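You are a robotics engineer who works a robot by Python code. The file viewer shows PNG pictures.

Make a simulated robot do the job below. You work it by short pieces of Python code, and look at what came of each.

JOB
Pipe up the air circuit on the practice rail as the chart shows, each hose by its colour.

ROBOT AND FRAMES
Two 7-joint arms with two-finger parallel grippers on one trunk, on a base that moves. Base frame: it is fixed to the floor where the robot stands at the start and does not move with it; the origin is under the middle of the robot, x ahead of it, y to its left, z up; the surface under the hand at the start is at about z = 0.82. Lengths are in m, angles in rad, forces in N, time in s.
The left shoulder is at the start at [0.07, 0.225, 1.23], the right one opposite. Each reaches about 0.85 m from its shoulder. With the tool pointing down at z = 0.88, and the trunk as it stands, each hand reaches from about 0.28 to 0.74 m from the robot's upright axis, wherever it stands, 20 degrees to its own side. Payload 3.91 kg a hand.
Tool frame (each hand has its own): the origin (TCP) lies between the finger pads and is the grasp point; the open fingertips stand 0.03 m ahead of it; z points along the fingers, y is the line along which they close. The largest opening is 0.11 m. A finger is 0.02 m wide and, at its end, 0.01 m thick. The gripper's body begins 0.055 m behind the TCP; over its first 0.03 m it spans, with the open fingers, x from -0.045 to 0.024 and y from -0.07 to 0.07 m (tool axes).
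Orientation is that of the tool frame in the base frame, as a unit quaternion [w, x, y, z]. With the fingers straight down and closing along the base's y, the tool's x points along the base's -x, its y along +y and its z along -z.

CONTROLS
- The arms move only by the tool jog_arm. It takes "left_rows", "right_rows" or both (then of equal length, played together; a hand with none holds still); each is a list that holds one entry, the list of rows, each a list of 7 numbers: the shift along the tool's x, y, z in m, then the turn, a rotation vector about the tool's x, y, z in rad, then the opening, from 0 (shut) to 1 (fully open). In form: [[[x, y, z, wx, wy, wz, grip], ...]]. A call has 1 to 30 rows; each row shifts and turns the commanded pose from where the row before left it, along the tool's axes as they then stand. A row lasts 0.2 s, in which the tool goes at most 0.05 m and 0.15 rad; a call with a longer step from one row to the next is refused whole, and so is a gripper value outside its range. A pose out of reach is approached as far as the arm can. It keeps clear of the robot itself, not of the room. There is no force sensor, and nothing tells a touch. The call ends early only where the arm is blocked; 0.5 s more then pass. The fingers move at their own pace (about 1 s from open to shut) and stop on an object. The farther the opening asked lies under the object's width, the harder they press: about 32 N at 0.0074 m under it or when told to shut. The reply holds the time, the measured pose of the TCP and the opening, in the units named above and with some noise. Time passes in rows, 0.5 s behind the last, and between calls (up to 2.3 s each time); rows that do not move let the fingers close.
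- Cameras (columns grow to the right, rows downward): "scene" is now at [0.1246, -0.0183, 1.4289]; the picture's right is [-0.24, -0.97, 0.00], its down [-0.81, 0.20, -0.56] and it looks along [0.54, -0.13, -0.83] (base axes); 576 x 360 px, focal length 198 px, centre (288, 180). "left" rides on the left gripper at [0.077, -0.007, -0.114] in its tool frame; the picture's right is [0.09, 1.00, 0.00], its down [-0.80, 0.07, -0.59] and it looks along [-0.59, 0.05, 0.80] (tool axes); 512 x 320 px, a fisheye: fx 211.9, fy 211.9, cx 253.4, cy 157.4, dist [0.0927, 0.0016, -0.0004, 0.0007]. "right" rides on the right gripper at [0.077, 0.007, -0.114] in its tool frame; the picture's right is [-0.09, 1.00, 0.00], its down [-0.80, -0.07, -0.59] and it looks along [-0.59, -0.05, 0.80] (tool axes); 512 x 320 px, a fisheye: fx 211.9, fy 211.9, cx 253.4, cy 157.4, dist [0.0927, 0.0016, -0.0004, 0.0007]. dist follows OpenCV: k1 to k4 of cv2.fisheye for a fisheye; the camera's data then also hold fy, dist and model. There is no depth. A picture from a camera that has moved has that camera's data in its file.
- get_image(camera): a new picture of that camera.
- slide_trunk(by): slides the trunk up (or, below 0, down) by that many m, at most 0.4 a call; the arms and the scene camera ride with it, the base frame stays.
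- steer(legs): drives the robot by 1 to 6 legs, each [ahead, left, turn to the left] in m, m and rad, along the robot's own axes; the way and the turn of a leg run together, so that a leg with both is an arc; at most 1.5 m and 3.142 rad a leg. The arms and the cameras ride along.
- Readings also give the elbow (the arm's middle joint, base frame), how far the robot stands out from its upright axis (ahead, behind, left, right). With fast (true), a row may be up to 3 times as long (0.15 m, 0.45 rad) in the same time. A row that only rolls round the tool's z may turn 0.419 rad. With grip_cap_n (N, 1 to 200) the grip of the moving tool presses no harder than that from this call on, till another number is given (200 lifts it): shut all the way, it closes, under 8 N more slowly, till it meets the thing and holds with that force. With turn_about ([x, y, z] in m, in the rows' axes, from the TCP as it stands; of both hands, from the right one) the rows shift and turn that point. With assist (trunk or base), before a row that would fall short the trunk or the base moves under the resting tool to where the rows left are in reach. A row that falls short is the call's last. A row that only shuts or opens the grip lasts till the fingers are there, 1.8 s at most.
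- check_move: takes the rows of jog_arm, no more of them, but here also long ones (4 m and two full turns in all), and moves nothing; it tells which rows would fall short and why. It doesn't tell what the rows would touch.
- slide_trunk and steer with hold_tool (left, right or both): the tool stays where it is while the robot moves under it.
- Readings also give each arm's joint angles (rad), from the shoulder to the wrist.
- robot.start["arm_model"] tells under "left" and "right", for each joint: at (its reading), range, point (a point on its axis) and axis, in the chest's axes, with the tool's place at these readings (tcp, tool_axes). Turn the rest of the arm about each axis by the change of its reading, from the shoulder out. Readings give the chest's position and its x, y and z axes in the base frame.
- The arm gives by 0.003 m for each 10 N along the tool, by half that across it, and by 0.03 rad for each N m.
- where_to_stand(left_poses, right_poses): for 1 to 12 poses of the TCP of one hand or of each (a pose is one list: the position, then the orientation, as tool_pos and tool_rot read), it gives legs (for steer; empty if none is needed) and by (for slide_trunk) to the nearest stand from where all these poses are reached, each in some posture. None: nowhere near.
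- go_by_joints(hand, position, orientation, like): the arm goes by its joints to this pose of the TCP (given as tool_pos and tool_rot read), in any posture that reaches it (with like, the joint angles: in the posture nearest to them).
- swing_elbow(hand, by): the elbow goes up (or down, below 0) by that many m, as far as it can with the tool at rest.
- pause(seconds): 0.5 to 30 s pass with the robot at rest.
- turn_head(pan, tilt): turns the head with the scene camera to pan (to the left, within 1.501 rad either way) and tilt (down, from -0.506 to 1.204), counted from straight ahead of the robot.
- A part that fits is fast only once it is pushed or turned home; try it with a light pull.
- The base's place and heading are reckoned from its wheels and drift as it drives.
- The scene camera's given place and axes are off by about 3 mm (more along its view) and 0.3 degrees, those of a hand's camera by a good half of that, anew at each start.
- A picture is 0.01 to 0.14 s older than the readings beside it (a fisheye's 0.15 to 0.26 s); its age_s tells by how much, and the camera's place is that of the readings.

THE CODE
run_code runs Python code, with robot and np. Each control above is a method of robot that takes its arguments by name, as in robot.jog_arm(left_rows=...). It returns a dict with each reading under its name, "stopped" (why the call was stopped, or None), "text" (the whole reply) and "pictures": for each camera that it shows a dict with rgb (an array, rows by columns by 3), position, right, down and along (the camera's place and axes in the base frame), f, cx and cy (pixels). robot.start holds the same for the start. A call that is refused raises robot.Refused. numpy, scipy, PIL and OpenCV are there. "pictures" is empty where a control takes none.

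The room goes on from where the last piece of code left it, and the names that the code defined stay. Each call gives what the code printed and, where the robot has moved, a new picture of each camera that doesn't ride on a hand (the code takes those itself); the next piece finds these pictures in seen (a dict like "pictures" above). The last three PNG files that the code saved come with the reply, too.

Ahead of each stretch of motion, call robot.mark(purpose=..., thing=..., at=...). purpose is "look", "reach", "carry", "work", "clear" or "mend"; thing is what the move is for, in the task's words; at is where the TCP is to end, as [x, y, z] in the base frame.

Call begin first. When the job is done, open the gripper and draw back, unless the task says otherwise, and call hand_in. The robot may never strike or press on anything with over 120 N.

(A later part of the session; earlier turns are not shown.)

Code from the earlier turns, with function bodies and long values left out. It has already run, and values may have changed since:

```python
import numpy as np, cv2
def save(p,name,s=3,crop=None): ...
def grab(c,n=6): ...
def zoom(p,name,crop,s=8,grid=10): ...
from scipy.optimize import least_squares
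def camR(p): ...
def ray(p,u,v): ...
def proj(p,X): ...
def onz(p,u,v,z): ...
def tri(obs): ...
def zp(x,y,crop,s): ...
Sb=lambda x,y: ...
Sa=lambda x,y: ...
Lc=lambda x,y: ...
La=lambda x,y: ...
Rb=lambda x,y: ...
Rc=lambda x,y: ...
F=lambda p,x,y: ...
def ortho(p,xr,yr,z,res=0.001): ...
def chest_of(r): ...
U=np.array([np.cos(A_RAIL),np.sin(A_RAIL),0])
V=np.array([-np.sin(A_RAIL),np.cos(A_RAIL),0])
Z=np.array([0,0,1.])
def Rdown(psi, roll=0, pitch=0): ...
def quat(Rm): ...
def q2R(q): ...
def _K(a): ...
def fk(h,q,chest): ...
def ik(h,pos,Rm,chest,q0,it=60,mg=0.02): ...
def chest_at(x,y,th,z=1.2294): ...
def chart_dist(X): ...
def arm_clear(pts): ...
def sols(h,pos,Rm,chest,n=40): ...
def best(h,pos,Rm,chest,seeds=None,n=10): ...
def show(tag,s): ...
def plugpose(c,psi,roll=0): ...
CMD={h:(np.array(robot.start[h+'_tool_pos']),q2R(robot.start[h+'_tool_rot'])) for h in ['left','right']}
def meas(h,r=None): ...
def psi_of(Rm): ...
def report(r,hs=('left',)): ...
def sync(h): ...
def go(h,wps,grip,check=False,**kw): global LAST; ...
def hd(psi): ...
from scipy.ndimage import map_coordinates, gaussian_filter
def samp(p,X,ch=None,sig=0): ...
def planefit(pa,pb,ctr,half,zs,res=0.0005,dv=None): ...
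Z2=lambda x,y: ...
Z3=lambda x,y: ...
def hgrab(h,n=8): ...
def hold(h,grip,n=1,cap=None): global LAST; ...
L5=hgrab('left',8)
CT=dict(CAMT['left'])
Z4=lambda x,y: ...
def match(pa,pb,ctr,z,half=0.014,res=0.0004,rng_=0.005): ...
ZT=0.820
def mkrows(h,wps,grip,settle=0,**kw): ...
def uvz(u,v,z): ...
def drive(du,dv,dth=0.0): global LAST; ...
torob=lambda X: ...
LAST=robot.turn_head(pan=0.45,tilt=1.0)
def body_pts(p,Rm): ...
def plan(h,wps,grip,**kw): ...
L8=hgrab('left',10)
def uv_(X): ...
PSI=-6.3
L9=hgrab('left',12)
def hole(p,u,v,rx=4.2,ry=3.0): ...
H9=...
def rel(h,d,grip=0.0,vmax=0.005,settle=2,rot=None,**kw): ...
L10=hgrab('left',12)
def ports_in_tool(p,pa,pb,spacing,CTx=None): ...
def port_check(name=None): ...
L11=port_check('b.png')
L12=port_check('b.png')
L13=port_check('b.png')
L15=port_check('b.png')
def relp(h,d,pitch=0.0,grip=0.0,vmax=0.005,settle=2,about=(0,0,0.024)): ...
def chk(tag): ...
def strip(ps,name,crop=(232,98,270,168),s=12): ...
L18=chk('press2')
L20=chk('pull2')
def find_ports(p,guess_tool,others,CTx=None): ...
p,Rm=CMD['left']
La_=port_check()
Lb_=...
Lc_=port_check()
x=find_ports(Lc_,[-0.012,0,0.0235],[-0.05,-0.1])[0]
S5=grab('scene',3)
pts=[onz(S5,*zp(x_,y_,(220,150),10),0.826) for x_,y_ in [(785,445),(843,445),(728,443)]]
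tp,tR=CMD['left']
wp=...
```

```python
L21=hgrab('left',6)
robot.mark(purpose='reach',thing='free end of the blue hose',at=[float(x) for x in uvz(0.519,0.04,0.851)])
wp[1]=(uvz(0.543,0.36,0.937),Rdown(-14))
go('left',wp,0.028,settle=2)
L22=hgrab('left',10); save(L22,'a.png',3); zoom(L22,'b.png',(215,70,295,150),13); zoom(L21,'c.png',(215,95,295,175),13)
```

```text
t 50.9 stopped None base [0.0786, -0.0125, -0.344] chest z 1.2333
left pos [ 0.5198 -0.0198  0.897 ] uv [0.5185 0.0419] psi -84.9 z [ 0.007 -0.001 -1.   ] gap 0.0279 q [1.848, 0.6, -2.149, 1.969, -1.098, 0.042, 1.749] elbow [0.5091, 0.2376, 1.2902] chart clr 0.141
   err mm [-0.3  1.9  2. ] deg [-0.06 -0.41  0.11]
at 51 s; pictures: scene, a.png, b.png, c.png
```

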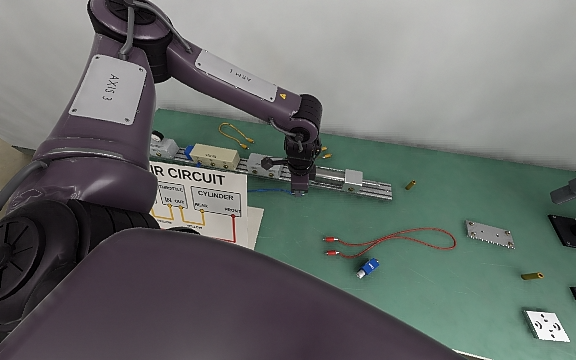

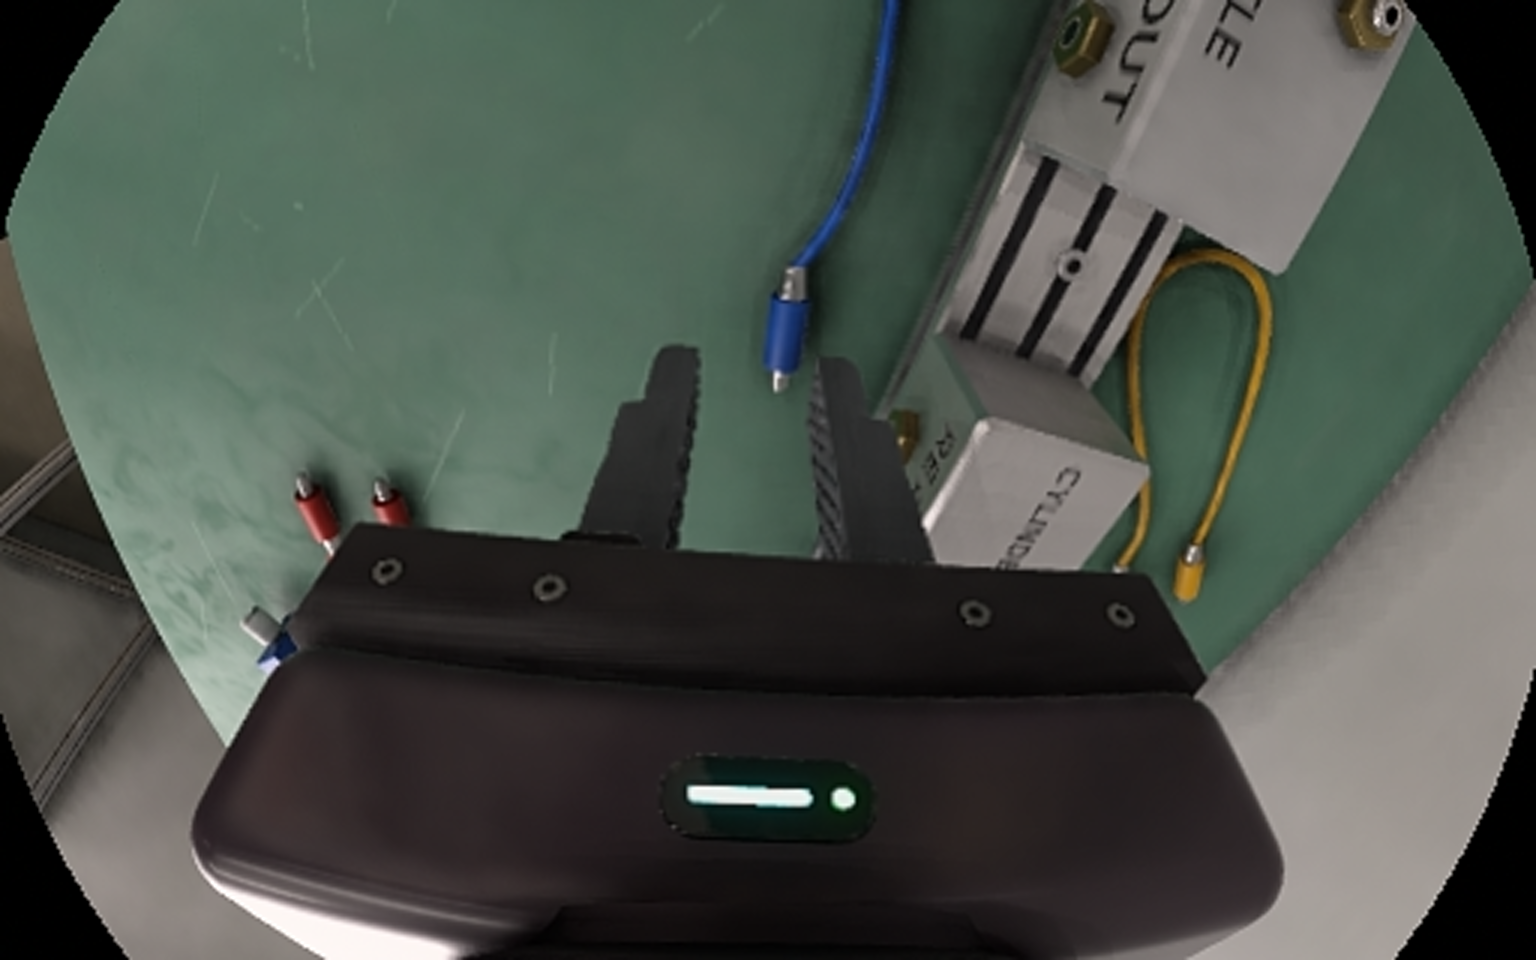

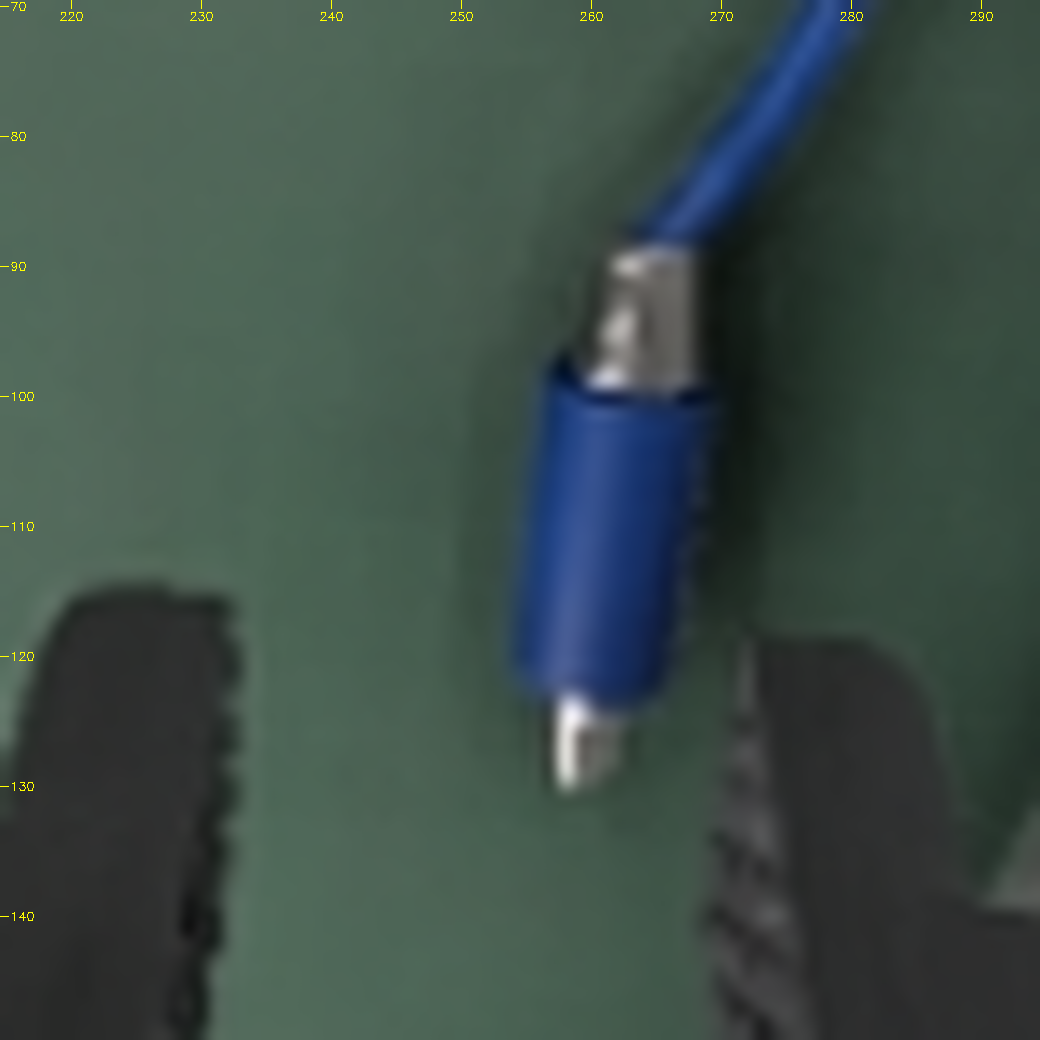

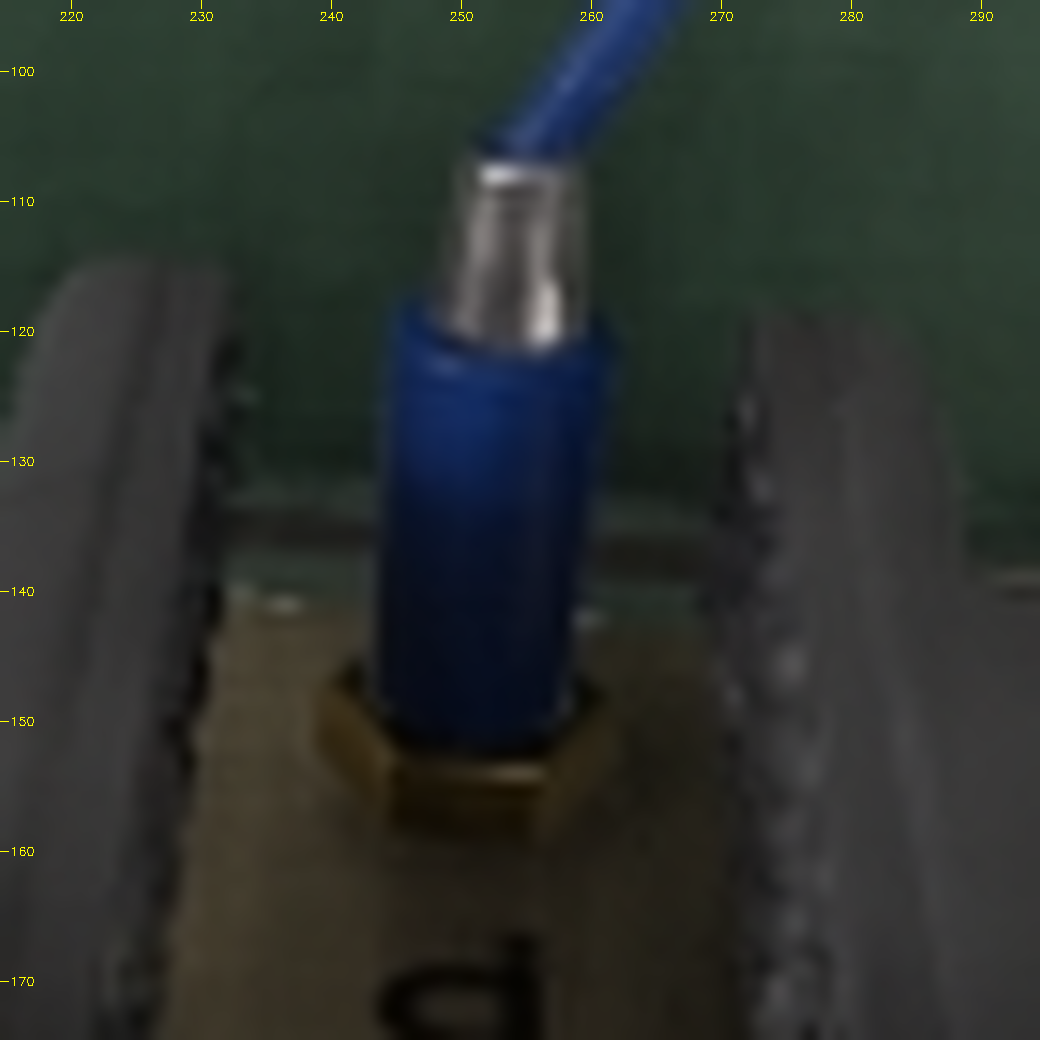

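```python
def plug_from(p,front,rear,crop,s,z=None):
    z=(ZT+0.012) if z is None else z
    f=onz(p,*zp(*front,crop,s),z); b=onz(p,*zp(*rear,crop,s),z); d=(f-b)/np.linalg.norm(f-b)
    print('front',uv_(f),'len %.4f psi %.1f'%(np.linalg.norm(f-b),np.degrees(np.arctan2(d[1],d[0]))),'in tool',p['tR'].T@((f+b)/2-p['tp']))
    return (f+b)/2-0.006*Z,np.degrees(np.arctan2(d[1],d[0]))
c,ps=plug_from(L22,(592,704),(634,410),(215,70),13)
print('TOUT',uv_(onz(*F(L22,1070,33),0.861)),'rail edge',uv_(onz(*F(L22,905,345),0.84)),uv_(onz(*F(L22,905,345),0.82)),'block corner',uv_(onz(*F(L22,985,420),0.893)))
print(uv_(c))
```

```text
front [0.5301 0.0299 0.832 ] len 0.0230 psi -86.2 in tool [-0.0025  0.0087  0.0651]
TOUT [0.5591 0.146  0.861 ] rail edge [0.5609 0.0536 0.84  ] [0.5686 0.0462 0.82  ] block corner [0.5659 0.062  0.893 ]
[0.5279 0.0412 0.826 ]
at 51 s; pictures: none, as the robot has not moved
```

```python
sync('left')
g=c-0.0015*hd(ps)-0.002*U
go('left',[([g[0],g[1],0.885],Rdown(-87)),([g[0],g[1],0.868],Rdown(-87))],0.022,vmax=0.014,ease=False,settle=2)
L23=hgrab('left',8); zoom(L23,'b.png',(215,85,335,170),12)
```

```text
t 52.0 stopped None base [0.0786, -0.0125, -0.344] chest z 1.2333
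left pos [ 0.5277 -0.0185  0.8684] uv [0.5262 0.0441] psi -87.1 z [-0.001  0.001 -1.   ] gap 0.0218 q [1.782, 0.578, -2.178, 1.895, -1.051, 0.016, 1.663] elbow [0.5116, 0.2321, 1.2761] chart clr 0.140
   err mm [0.7 1.3 0.4] deg [ 0.08  0.08 -0.08]
at 52 s; pictures: scene, b.png
```

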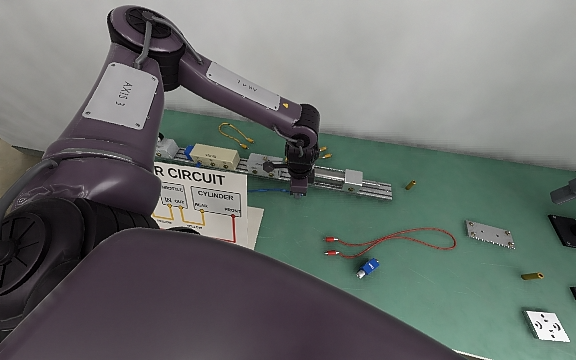

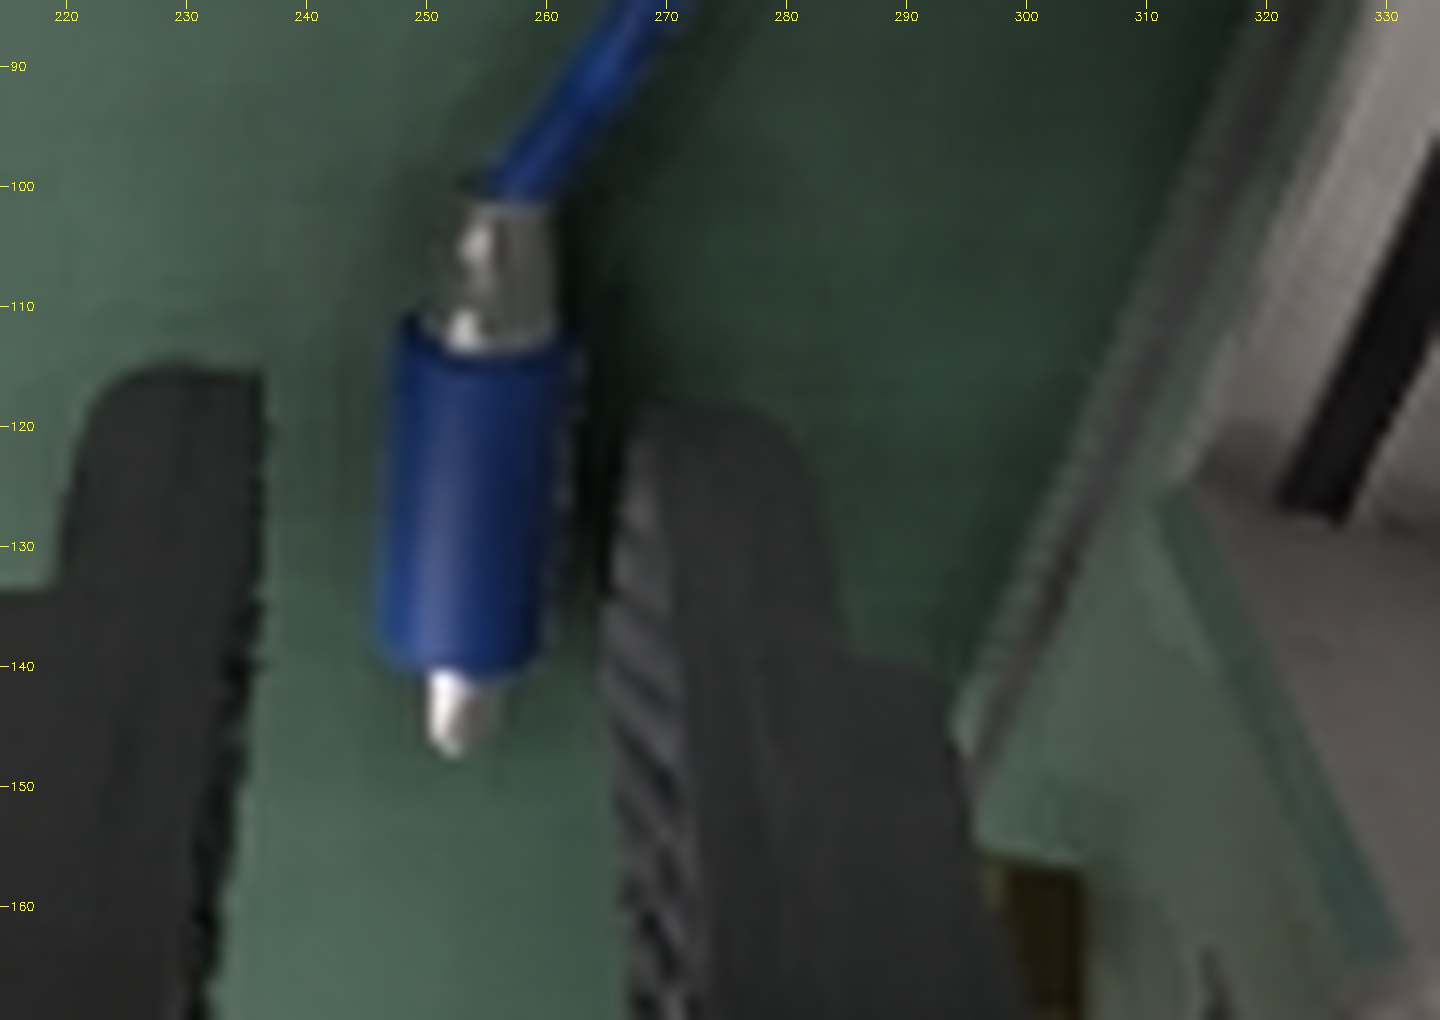

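```python
c,ps=plug_from(L23,(458,682),(490,368),(215,85),12)
sync('left')
g=c-0.0012*hd(ps)-0.001*U
go('left',[([g[0],g[1],0.849],Rdown(-87))],0.022,vmax=0.01,ease=False)
hold('left',0.0)
L24=hgrab('left',8); strip([L5,L24],'a.png',s=14)
```

```text
front [0.5312 0.0274 0.832 ] len 0.0241 psi -87.0 in tool [-0.0053  0.0022  0.0364]
t 52.9 stopped None base [0.0786, -0.0125, -0.344] chest z 1.2337
left pos [ 0.5286 -0.0237  0.8495] uv [0.5277 0.0391] psi -87.1 z [-0.001  0.001 -1.   ] gap 0.0217 q [1.745, 0.541, -2.203, 1.848, -1.009, 0.0, 1.656] elbow [0.5118, 0.2186, 1.269] chart clr 0.133
   err mm [-0.4 -1.4  0.5] deg [ 0.08  0.08 -0.08]
t 53.6 stopped None base [0.0786, -0.0125, -0.344] chest z 1.2336
left pos [ 0.5296 -0.024   0.8498] uv [0.5287 0.0389] psi -87.1 z [-0.001  0.001 -1.   ] gap 0.0108 q [1.745, 0.539, -2.203, 1.848, -1.011, 0.0, 1.656] elbow [0.5128, 0.2186, 1.2705] chart clr 0.133
at 54 s; pictures: scene, a.png
```

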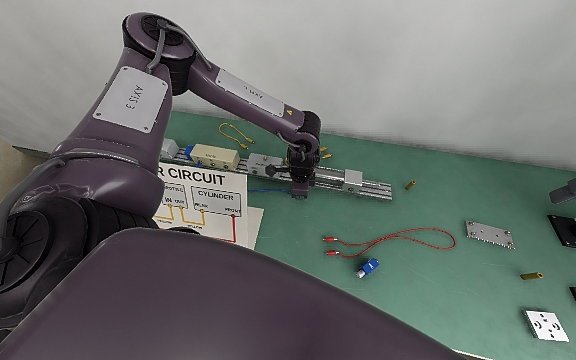

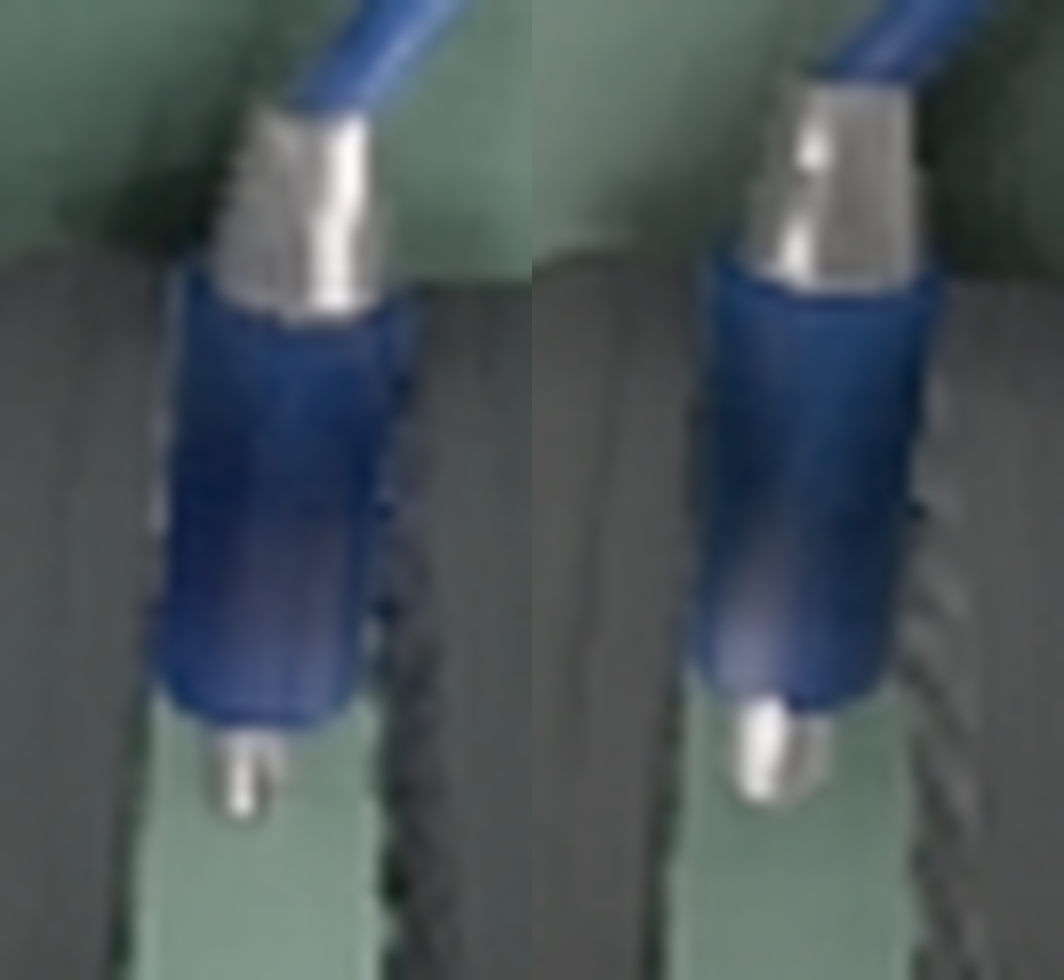

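```python
zoom(L8,'a.png',(400,130,470,230),10); zoom(L9,'b.png',(380,160,460,275),9)
```

```text
at 54 s; pictures: a.png, b.png
```

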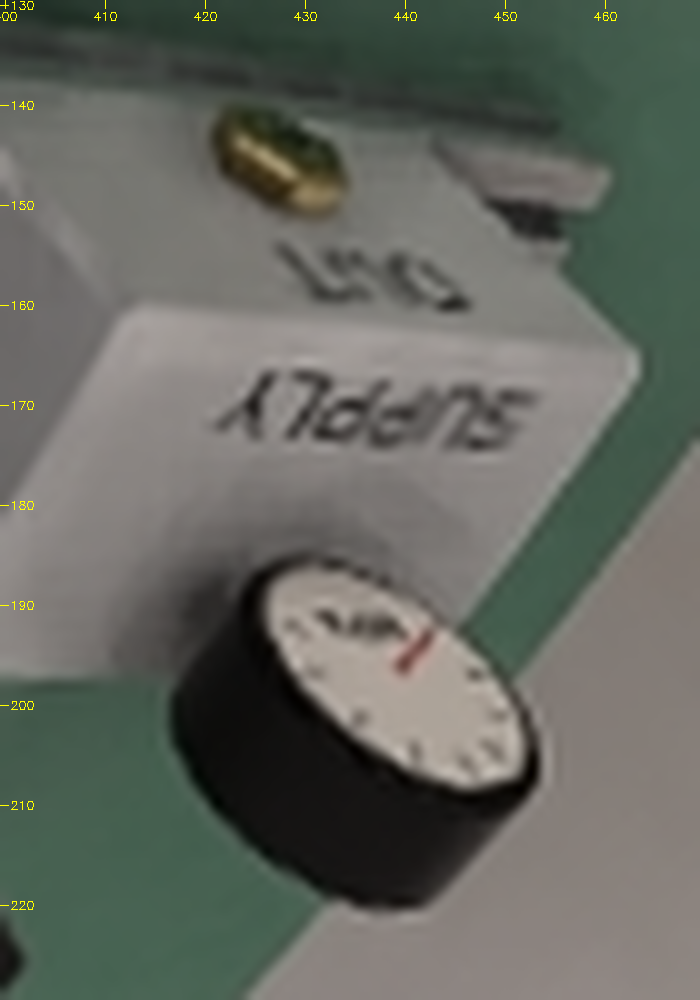

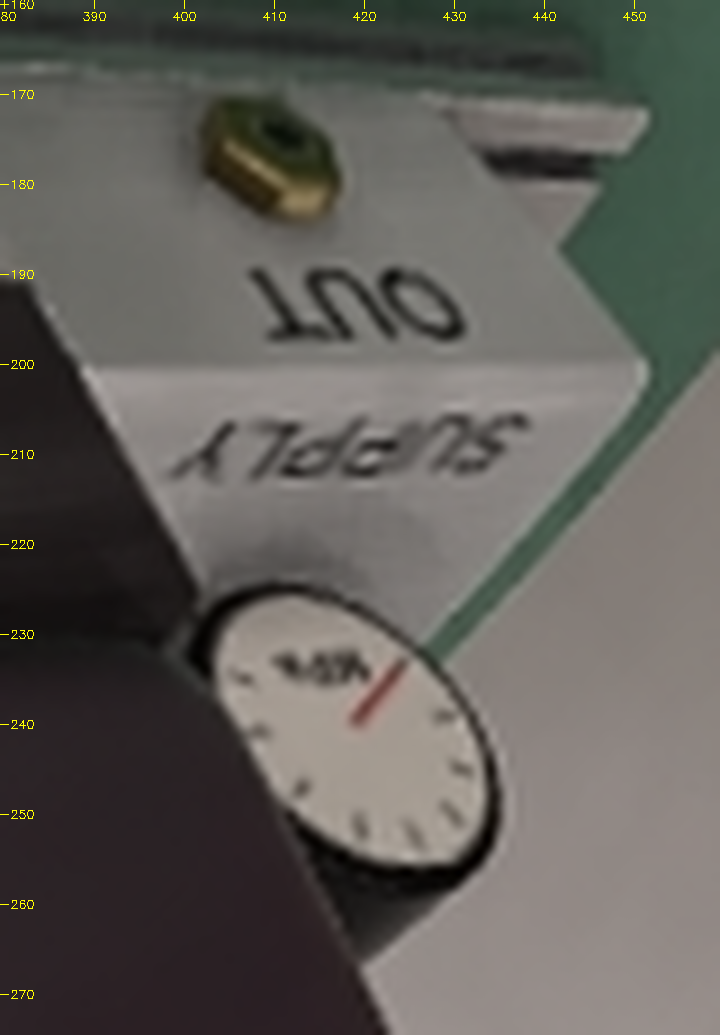

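```python
A8=lambda x,y:(L8,)+zp(x,y,(400,130),10); A9=lambda x,y:(L9,)+zp(x,y,(380,160),9)
for nm,a,b in [('centre',(399,672),(354,725)),('top tick',(466,762),(413,833)),('corner',(641,362),(650,372)),('hole',(285,140),(282,134))]:
    X,e=tri([A8(*a),A9(*b)]); print(nm,uv_(X),e)
def onv(p,u,v,val):
    d=ray(p,u,v); o=p['position']; return o+d*(val-o@V)/(d@V)
for nm,b in [('centre',(354,725)),('rim top',(435,888)),('hole',(282,134))]: print(nm,uv_(onv(*A9(*b),0.578)))
wp=[(meas('left')[0]+[-0.003,0,0.04],Rdown(-87)),(uvz(0.53,0.14,0.935),Rdown(-75)),(uvz(0.538,0.36,0.935),Rdown(-35)),(uvz(0.532,0.51,0.92),Rdown(-10)),(uvz(0.524,0.577,0.885),Rdown(PSI))]
plan('left',wp,0.0,settle=2)
```

```text
centre [0.5938 0.5802 0.9136] [[0.7, 0.3], [-0.6, -0.3]]
top tick [0.5941 0.5806 0.9271] [[0.7, 0.2], [-0.6, -0.3]]
corner [0.5644 0.6246 0.8895] [[0.7, 0.2], [-0.6, -0.2]]
hole [0.5604 0.5849 0.8541] [[0.7, 0.4], [-0.6, -0.3]]
centre [0.5915 0.578  0.9153]
rim top [0.5923 0.578  0.9348]
hole [0.5558 0.578  0.8606]
18 rows: every row is in reach
  min arm-axis clr 0.103, hand clr 0.031 end q [ 1.78  1.64 -2.06  1.22 -1.3   0.08  1.4 ] elbow [0.32 0.46 1.22]
at 54 s; pictures: scene
```

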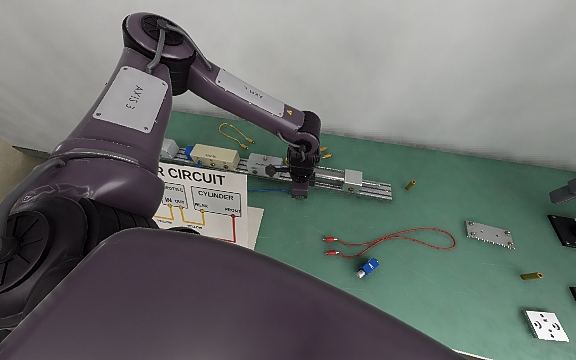

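```python
robot.mark(purpose='carry',thing='blue hose to supply OUT',at=[float(x) for x in uvz(0.525,0.577,0.884)])
tp=meas('left')[0]
wp=[(tp-0.004*U+[0,0,0.04],Rdown(-87)),(uvz(0.53,0.14,0.935),Rdown(-75)),(uvz(0.538,0.36,0.935),Rdown(-35)),(uvz(0.531,0.50,0.92),Rdown(-10)),(uvz(0.525,0.577,0.884),Rdown(PSI))]
go('left',wp,0.0,settle=2)
L25=hgrab('left',12); save(L25,'a.png',3); zoom(L25,'b.png',(228,135,272,180),22,5)
```

```text
t 57.1 stopped None base [0.0786, -0.0125, -0.344] chest z 1.2311
left pos [0.5762 0.2922 0.9339] uv [0.5375 0.3584] psi -34.9 z [-0.001 -0.002 -1.   ] gap 0.0108 q [2.124, 1.574, -2.229, 1.88, -1.47, -0.03, 1.611] elbow [0.3367, 0.4527, 1.2295] chart clr 0.132
   err mm [ -13.4 -218.6   49.9] deg [ -0.12   0.01 -28.61]
at 57 s; pictures: scene, a.png, b.png
```

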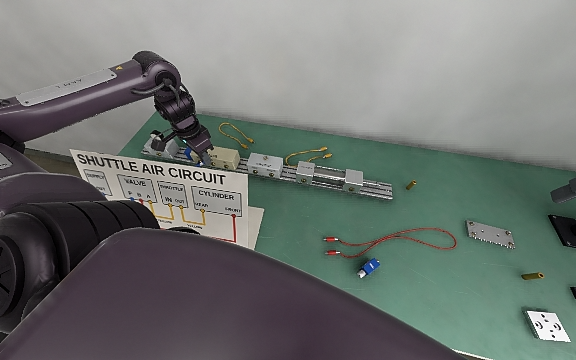

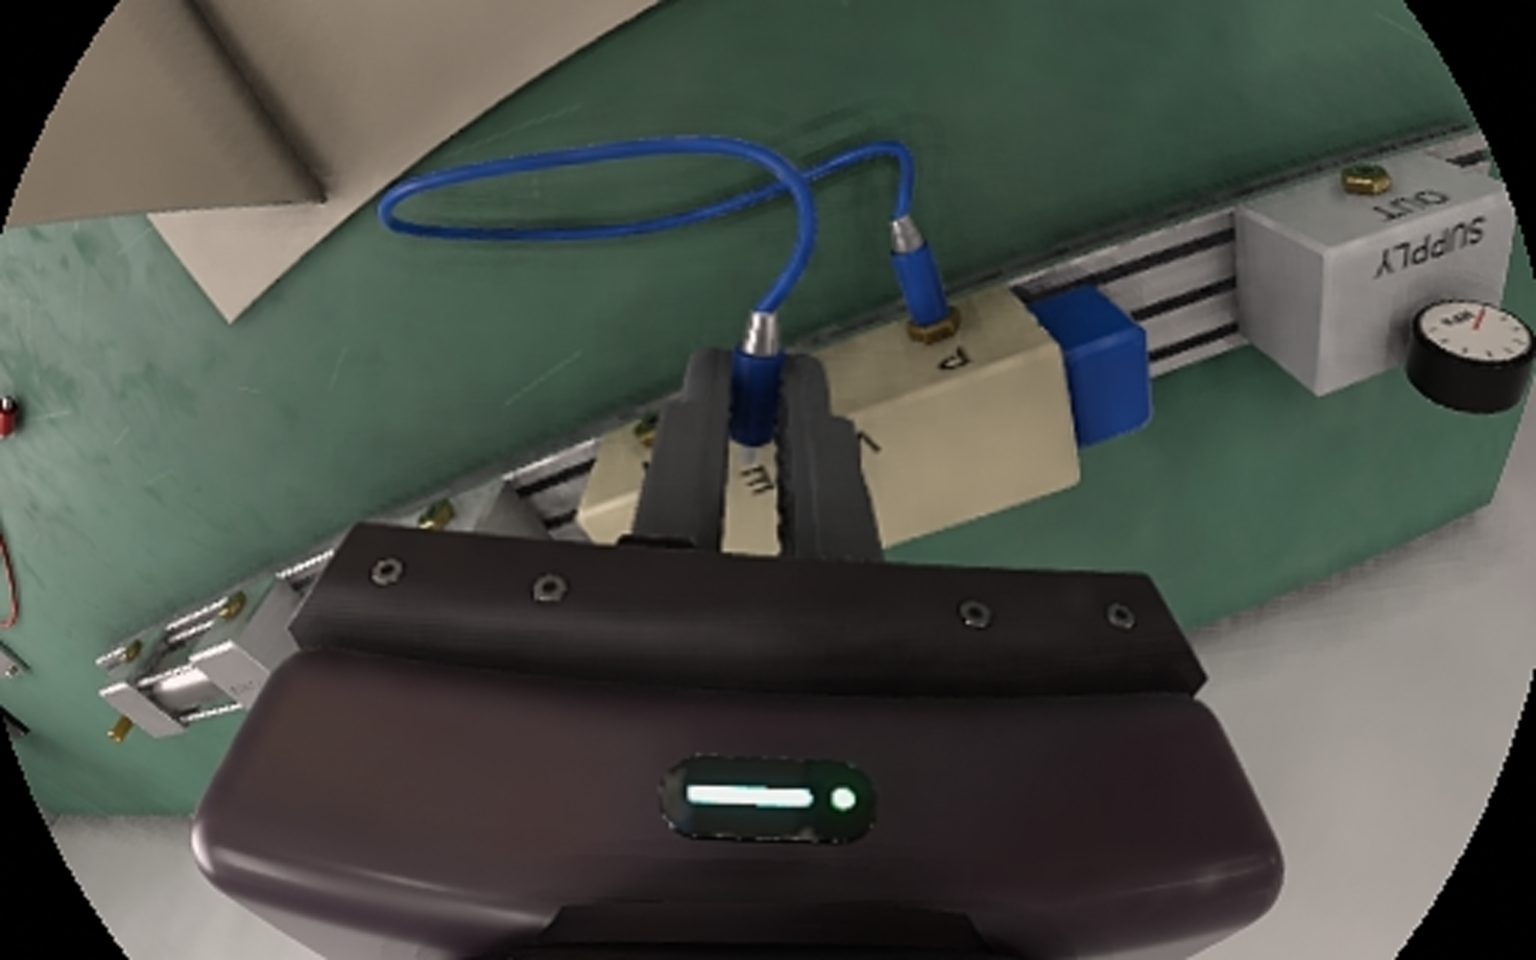

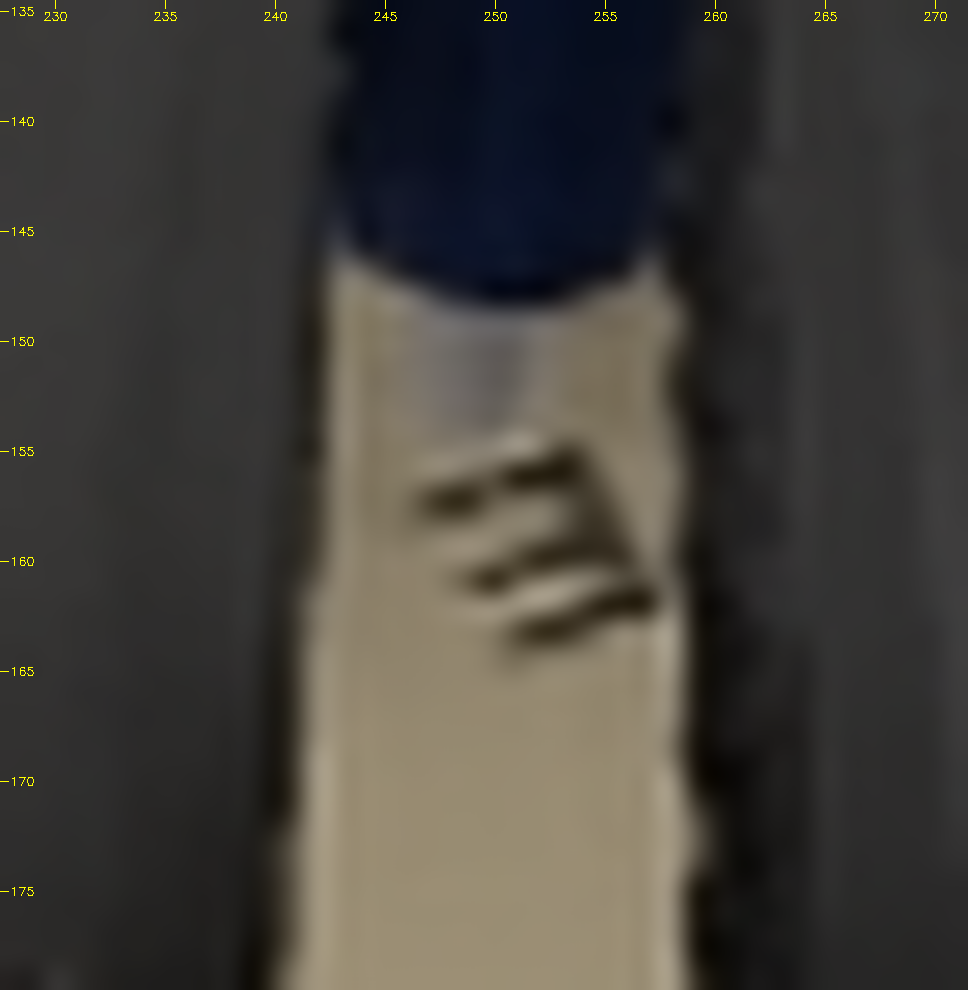

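```python
print(LAST['text'][:700])
sync('left')
wp=[(uvz(0.536,0.43,0.917),Rdown(-22)),(uvz(0.531,0.51,0.905),Rdown(-10)),(uvz(0.525,0.577,0.884),Rdown(PSI))]
plan('left',wp,0.0,settle=2)
q=np.array(LAST['left_joint angles']); ch=chest_of(LAST)
for p,Rm in mkrows('left',wp,0.0)[1]:
    q,ok=ik('left',p,Rm,ch,q,30,0.0); print(uv_(p),q.round(2),ok)
```

```text
time_s: 57.1
left_tool_pos: [0.5762, 0.2922, 0.9339]
left_tool_rot: [0.0, 0.3, 0.954, -0.001]
left_finger_gap: 0.0108
left_joint angles: [2.124, 1.574, -2.229, 1.88, -1.47, -0.03, 1.611]
left_elbow: [0.3367, 0.4527, 1.2295]
left hand out of reach, approached as far as the arm can: row 10 (row 10: joint 3, 5 at its end (1 is at the shoulder); short by 0.006 m and 0.017 rad)
right_tool_pos: [0.3653, -0.475, 1.1848]
right_tool_rot: [-0.001, 0.171, 0.985, 0.0]
right_finger_gap: 0.1101
right_joint angles: [-0.201, 2.428, 0.391, 1.855, -1.349, 0.813, 2.217]
right_elbow: [0.0614, -0.4489, 1.4564]
left joints allow a turn about the tool's z of: [4.538, -1.396]
trunk travel left (down, up): [-0.726, 
9 rows: every row is in reach
  min arm-axis clr 0.098, hand clr 0.032 end q [ 2.05  1.65 -2.29  1.2  -1.34  0.05  1.38] elbow [0.32 0.46 1.21]
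[0.5372 0.3766 0.9296] [ 2.12  1.58 -2.23  1.83 -1.46 -0.04  1.61] True
[0.5364 0.4131 0.921 ] [ 2.12  1.64 -2.23  1.74 -1.46 -0.05  1.59] True
[0.5348 0.4499 0.914 ] [ 2.12  1.67 -2.23  1.64 -1.46 -0.06  1.57] True
[0.5324 0.487  0.9085] [ 2.11  1.7  -2.23  1.53 -1.45 -0.06  1.54] True
[0.5298 0.5235 0.9008] [ 2.1   1.7  -2.24  1.41 -1.42 -0.04  1.49] True
[0.5266 0.5592 0.8896] [ 2.08  1.67 -2.28  1.28 -1.37  0.01  1.41] True
[0.525 0.577 0.884] [ 2.07  1.65 -2.3   1.2  -1.34  0.04  1.37] True
at 57 s; pictures: scene
```

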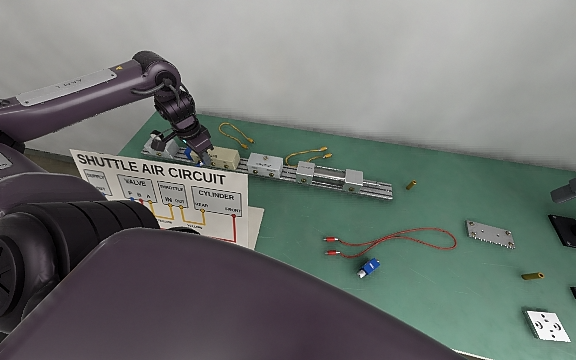

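```python
_go=go
def go(h,wps,grip,check=False,**kw):
    r=_go(h,wps,grip,check=check,**kw)
    if not check and ('out of reach' in r['text'] or 'short by' in r['text'] or r['stopped']):
        print('SHORT:',[l for l in r['text'].split('\n') if 'reach' in l or 'short' in l or 'block' in l]); sync(h); raise RuntimeError('move fell short')
    return r
wp=[(uvz(0.535,0.40,0.914),Rdown(-26)),(uvz(0.531,0.50,0.902),Rdown(-11)),(uvz(0.525,0.577,0.884),Rdown(PSI))]
plan('left',wp,0.0,settle=2,vmax=0.035)
go('left',wp,0.0,settle=2,vmax=0.035)
L25=hgrab('left',12); save(L25,'a.png',3); zoom(L25,'b.png',(228,135,272,180),22,5)
```

```text
10 rows: every row is in reach
  min arm-axis clr 0.098, hand clr 0.031 end q [ 2.06  1.65 -2.3   1.2  -1.34  0.05  1.38] elbow [0.32 0.46 1.21]
t 59.1 stopped None base [0.0786, -0.0125, -0.344] chest z 1.2322
left pos [0.5886 0.5115 0.8843] uv [0.5239 0.5776] psi -6.5 z [ 0.004 -0.    -1.   ] gap 0.0108 q [1.763, 1.66, -2.03, 1.234, -1.306, 0.072, 1.388] elbow [0.3113, 0.4599, 1.2208] chart clr 0.100
   err mm [-1.   0.7  0.3] deg [-0.01 -0.23 -0.24]
at 60 s; pictures: scene, a.png, b.png
```

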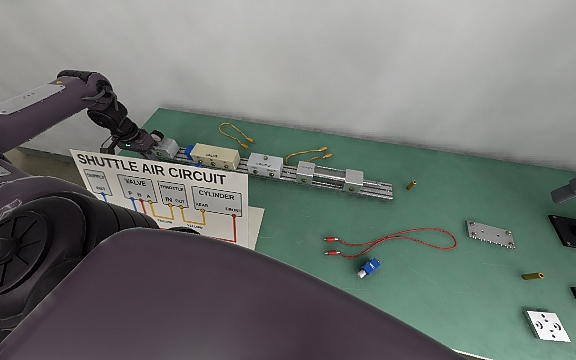

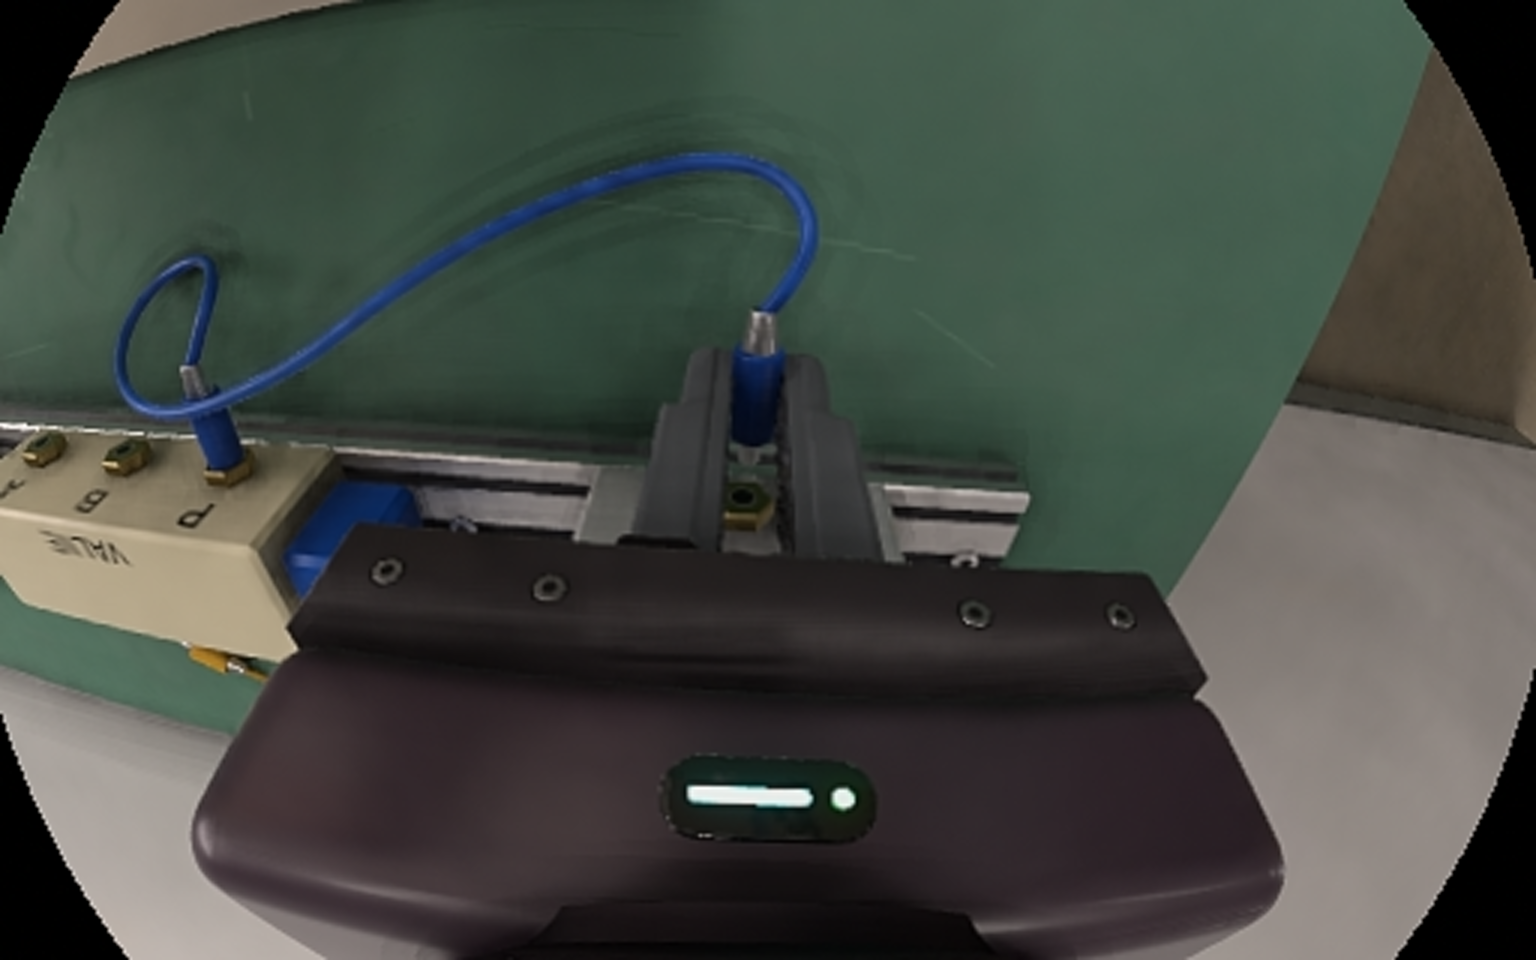

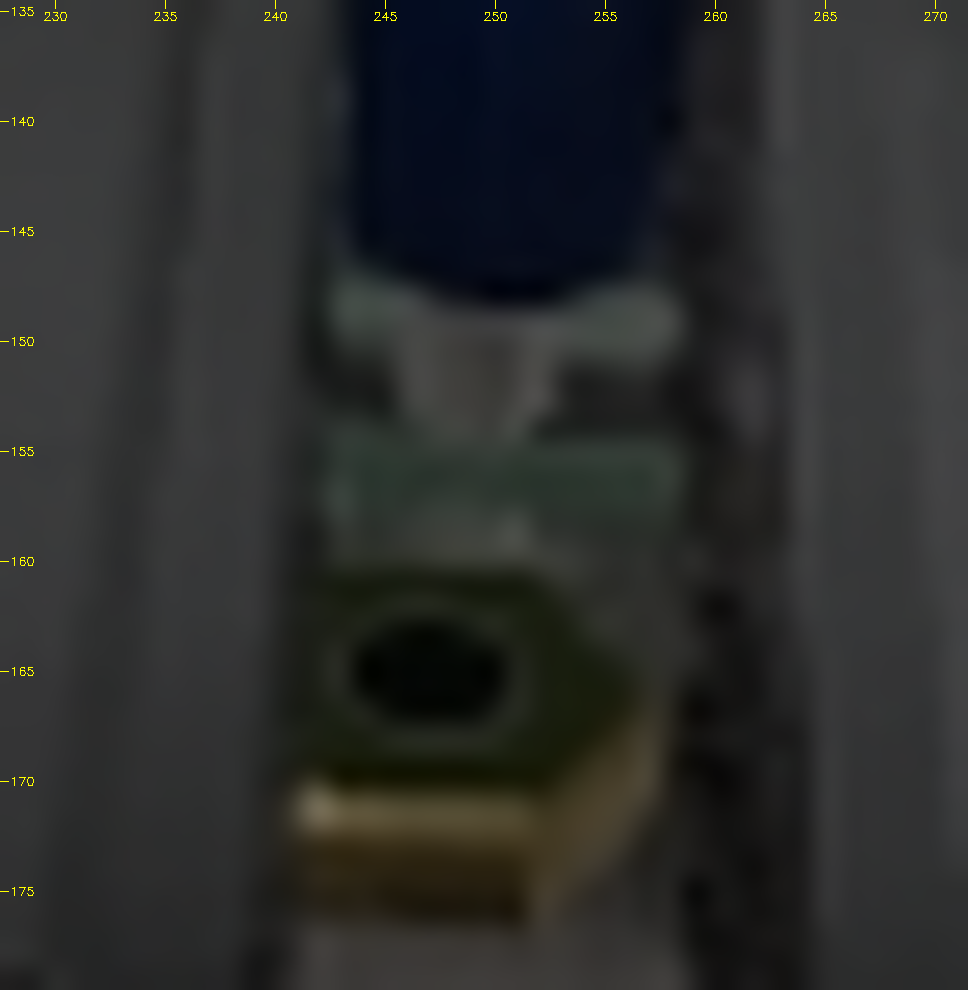

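```python
def rowfit(p,obs,ys,free=(),x0=None,CTx=None,w=(30,60),tilt=(0,0)):
    """obs: {name:(u,v)}, ys: {name: offset along the rail}; the first name is the reference"""
    CTx=CTx or CT; ks=list(obs)
    def f(x):
        Y=dict(ys); Y.update({k:x[5+i] for i,k in enumerate(free)})
        return np.concatenate([proj(CTx,x[:3]+(Y[k]-Y[ks[0]])*np.array([x[3],1,x[4]]))-obs[k] for k in ks]+[[(x[3]-tilt[0])*w[0],(x[4]-tilt[1])*w[1]]])
    r=least_squares(f,np.r_[x0 if x0 is not None else [-0.03,0,0.024],0,0,[ys[k] for k in free]]); return r.x,r.fun.round(2)
YS={'V3':0.0,'V2':-0.05,'V1':-0.1,'SUP':0.166,'TIN':-0.208,'TOUT':-0.268,'REAR':-0.381,'FRONT':-0.541}
def holes(p,x,names,ref,CTx=None):
    CTx=CTx or CT; o={}; g=gaussian_filter(p['rgb'].astype(np.float32).mean(2),0.9)
    for k in names:
        dy=YS[k]-YS[ref]; u,v=proj(CTx,np.array(x[:3])+[0,dy,0]); i0,j0=int(round(v)),int(round(u)); w=g[i0-3:i0+4,j0-3:j0+4]; i,j=np.unravel_index(w.argmin(),w.shape)
        s=1/(1+(dy/0.22)**2); o[k]=np.array(hole(p,j0-3+j,i0-3+i,4.4*s**.8,3.0*s**.4))
    return o
for nm,p,x in [('L9',L9,[-0.032,0.002,0.0235]),('L10',L10,[-0.0234,-0.001,0.025]),('L11',L11,[-0.02,0,0.0235]),('L13',L13,[-0.012,0,0.024]),('L20',L20,[-0.022,-0.001,0.0235]),('L15',L15,[-0.0127,0,0.024])]:
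    o=holes(p,x,['V2','V1','SUP','TIN'],'V3'); print(nm,*rowfit(p,o,YS,free=('SUP','TIN'),x0=[x[0],-0.05,x[2]],w=(3,3)))
o=holes(L25,[-0.034,0.001,0.024],['SUP','V2','V1'],'SUP'); print(o); print(rowfit(L25,o,YS,w=(3,3)))
print(onz(CT,*o['SUP'],0.024))
```

```text
L9 [-0.0314 -0.0503  0.025  -0.0018 -0.0014  0.1651 -0.209 ] [ 0.01 -0.09 -0.01  0.11 -0.    0.01  0.   -0.03 -0.01 -0.  ]
L10 [-0.0231 -0.051   0.0249 -0.0023 -0.0017  0.1639 -0.208 ] [ 0.01 -0.09  0.01 -0.13 -0.01  0.09 -0.01  0.17 -0.01 -0.01]
L11 [-0.0201 -0.0501  0.0233 -0.0014 -0.001   0.1644 -0.2081] [-0.    0.04  0.   -0.03  0.   -0.01  0.   -0.   -0.   -0.  ]
L13 [-0.0119 -0.0502  0.0238 -0.0024 -0.0016  0.1653 -0.2089] [-0.01  0.07  0.   -0.01  0.   -0.04  0.   -0.05 -0.01 -0.  ]
L20 [-0.0218 -0.0512  0.0234 -0.0015 -0.0011  0.1628 -0.2078] [ 0.01 -0.07  0.01 -0.13 -0.01  0.08 -0.01  0.16 -0.   -0.  ]
L15 [-0.0121 -0.0502  0.0239 -0.0022 -0.0014  0.1654 -0.2089] [ 0.01 -0.12 -0.    0.07 -0.    0.04 -0.    0.02 -0.01 -0.  ]
{'SUP': array([246.984 , 165.1502]), 'V2': array([ 40.5744, 149.494 ]), 'V1': array([ 13.2848, 147.0334])}
(array([-0.0316, -0.0009,  0.0233,  0.0032, -0.0006]), array([-0.  ,  0.01,  0.  , -0.04, -0.  ,  0.04,  0.01, -0.  ]))
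[-0.0321 -0.0008  0.024 ]
at 60 s; pictures: none, as the robot has not moved
```

```python
def nut_shift(p0,h0,p1,guess,box=(-3.5,9.5,2.5,13)):
    """pixel place of the hole in p1, from the brass nut beyond it; h0: hole pixel in p0"""
    du,dv=np.meshgrid(np.arange(box[0],box[1],.5),np.arange(box[2],box[3],.5))
    def ft(p,h):
        im=p['rgb'].astype(np.float32); o=[]
        for c in (im.mean(2),im[...,0]-im[...,2]):
            s=map_coordinates(c,[h[1]+dv,h[0]+du],order=3); o.append((s-s.mean()).ravel())
        o=np.concatenate(o); return o/np.linalg.norm(o)
    t=ft(p0,h0); bestv=max(((t@ft(p1,np.array(guess)+[a,b]),a,b) for a in np.arange(-3,3.1,.5) for b in np.arange(-5,5.1,.5)))
    c=np.array(guess)+bestv[1:]
    bestv=max(((t@ft(p1,c+[a,b]),a,b) for a in np.arange(-.5,.51,.1) for b in np.arange(-.5,.51,.1)))
    return c+bestv[1:],bestv[0]
print('test on P',[ (nut_shift(L9,H9['V3'],p,g)) for p,g in [(L10,(248,156)),(L11,(249,154)),(L12,(249,151))]])
robot.mark(purpose='work',thing='blue hose into supply OUT',at=[float(x) for x in uvz(0.545,0.577,0.884)])
h0=o['SUP']; sync('left')
rel('left',[-0.008,-0.0009,0.0],vmax=0.004,rot=[0,0,np.radians(-0.1)])
L26=port_check('b.png'); h1,s=nut_shift(L25,h0,L26,(248,156)); print(h1,s,onz(CT,*h1,0.024))
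o2=holes(L26,[-0.0236,0,0.024],['V2','V1'],'SUP'); print(rowfit(L26,{'SUP':h1,**o2},YS,w=(3,3)))
```

```text
test on P [(array([247.9, 155.8]), np.float32(0.8858081)), (array([249. , 154.3]), np.float32(0.83169115)), (array([249.5, 151. ]), np.float32(0.8370764))]
t 60.7 stopped None base [0.0786, -0.0125, -0.344] chest z 1.2322
left pos [0.5967 0.5096 0.8822] uv [0.5322 0.5767] psi -6.1 z [-0.002 -0.002 -1.   ] gap 0.0108 q [1.754, 1.628, -2.033, 1.204, -1.302, 0.091, 1.4] elbow [0.3195, 0.4571, 1.2214] chart clr 0.103
   err mm [ 0.3 -0.1 -2.1] deg [-0.1   0.35  0.36]
[248.  156.6] 0.8965351 [-0.0232 -0.0006  0.024 ]
(array([-0.0231, -0.0006,  0.0238, -0.0047, -0.0034]), array([-0.  ,  0.01,  0.01, -0.07, -0.  ,  0.06, -0.01, -0.01]))
at 61 s; pictures: scene, b.png
```

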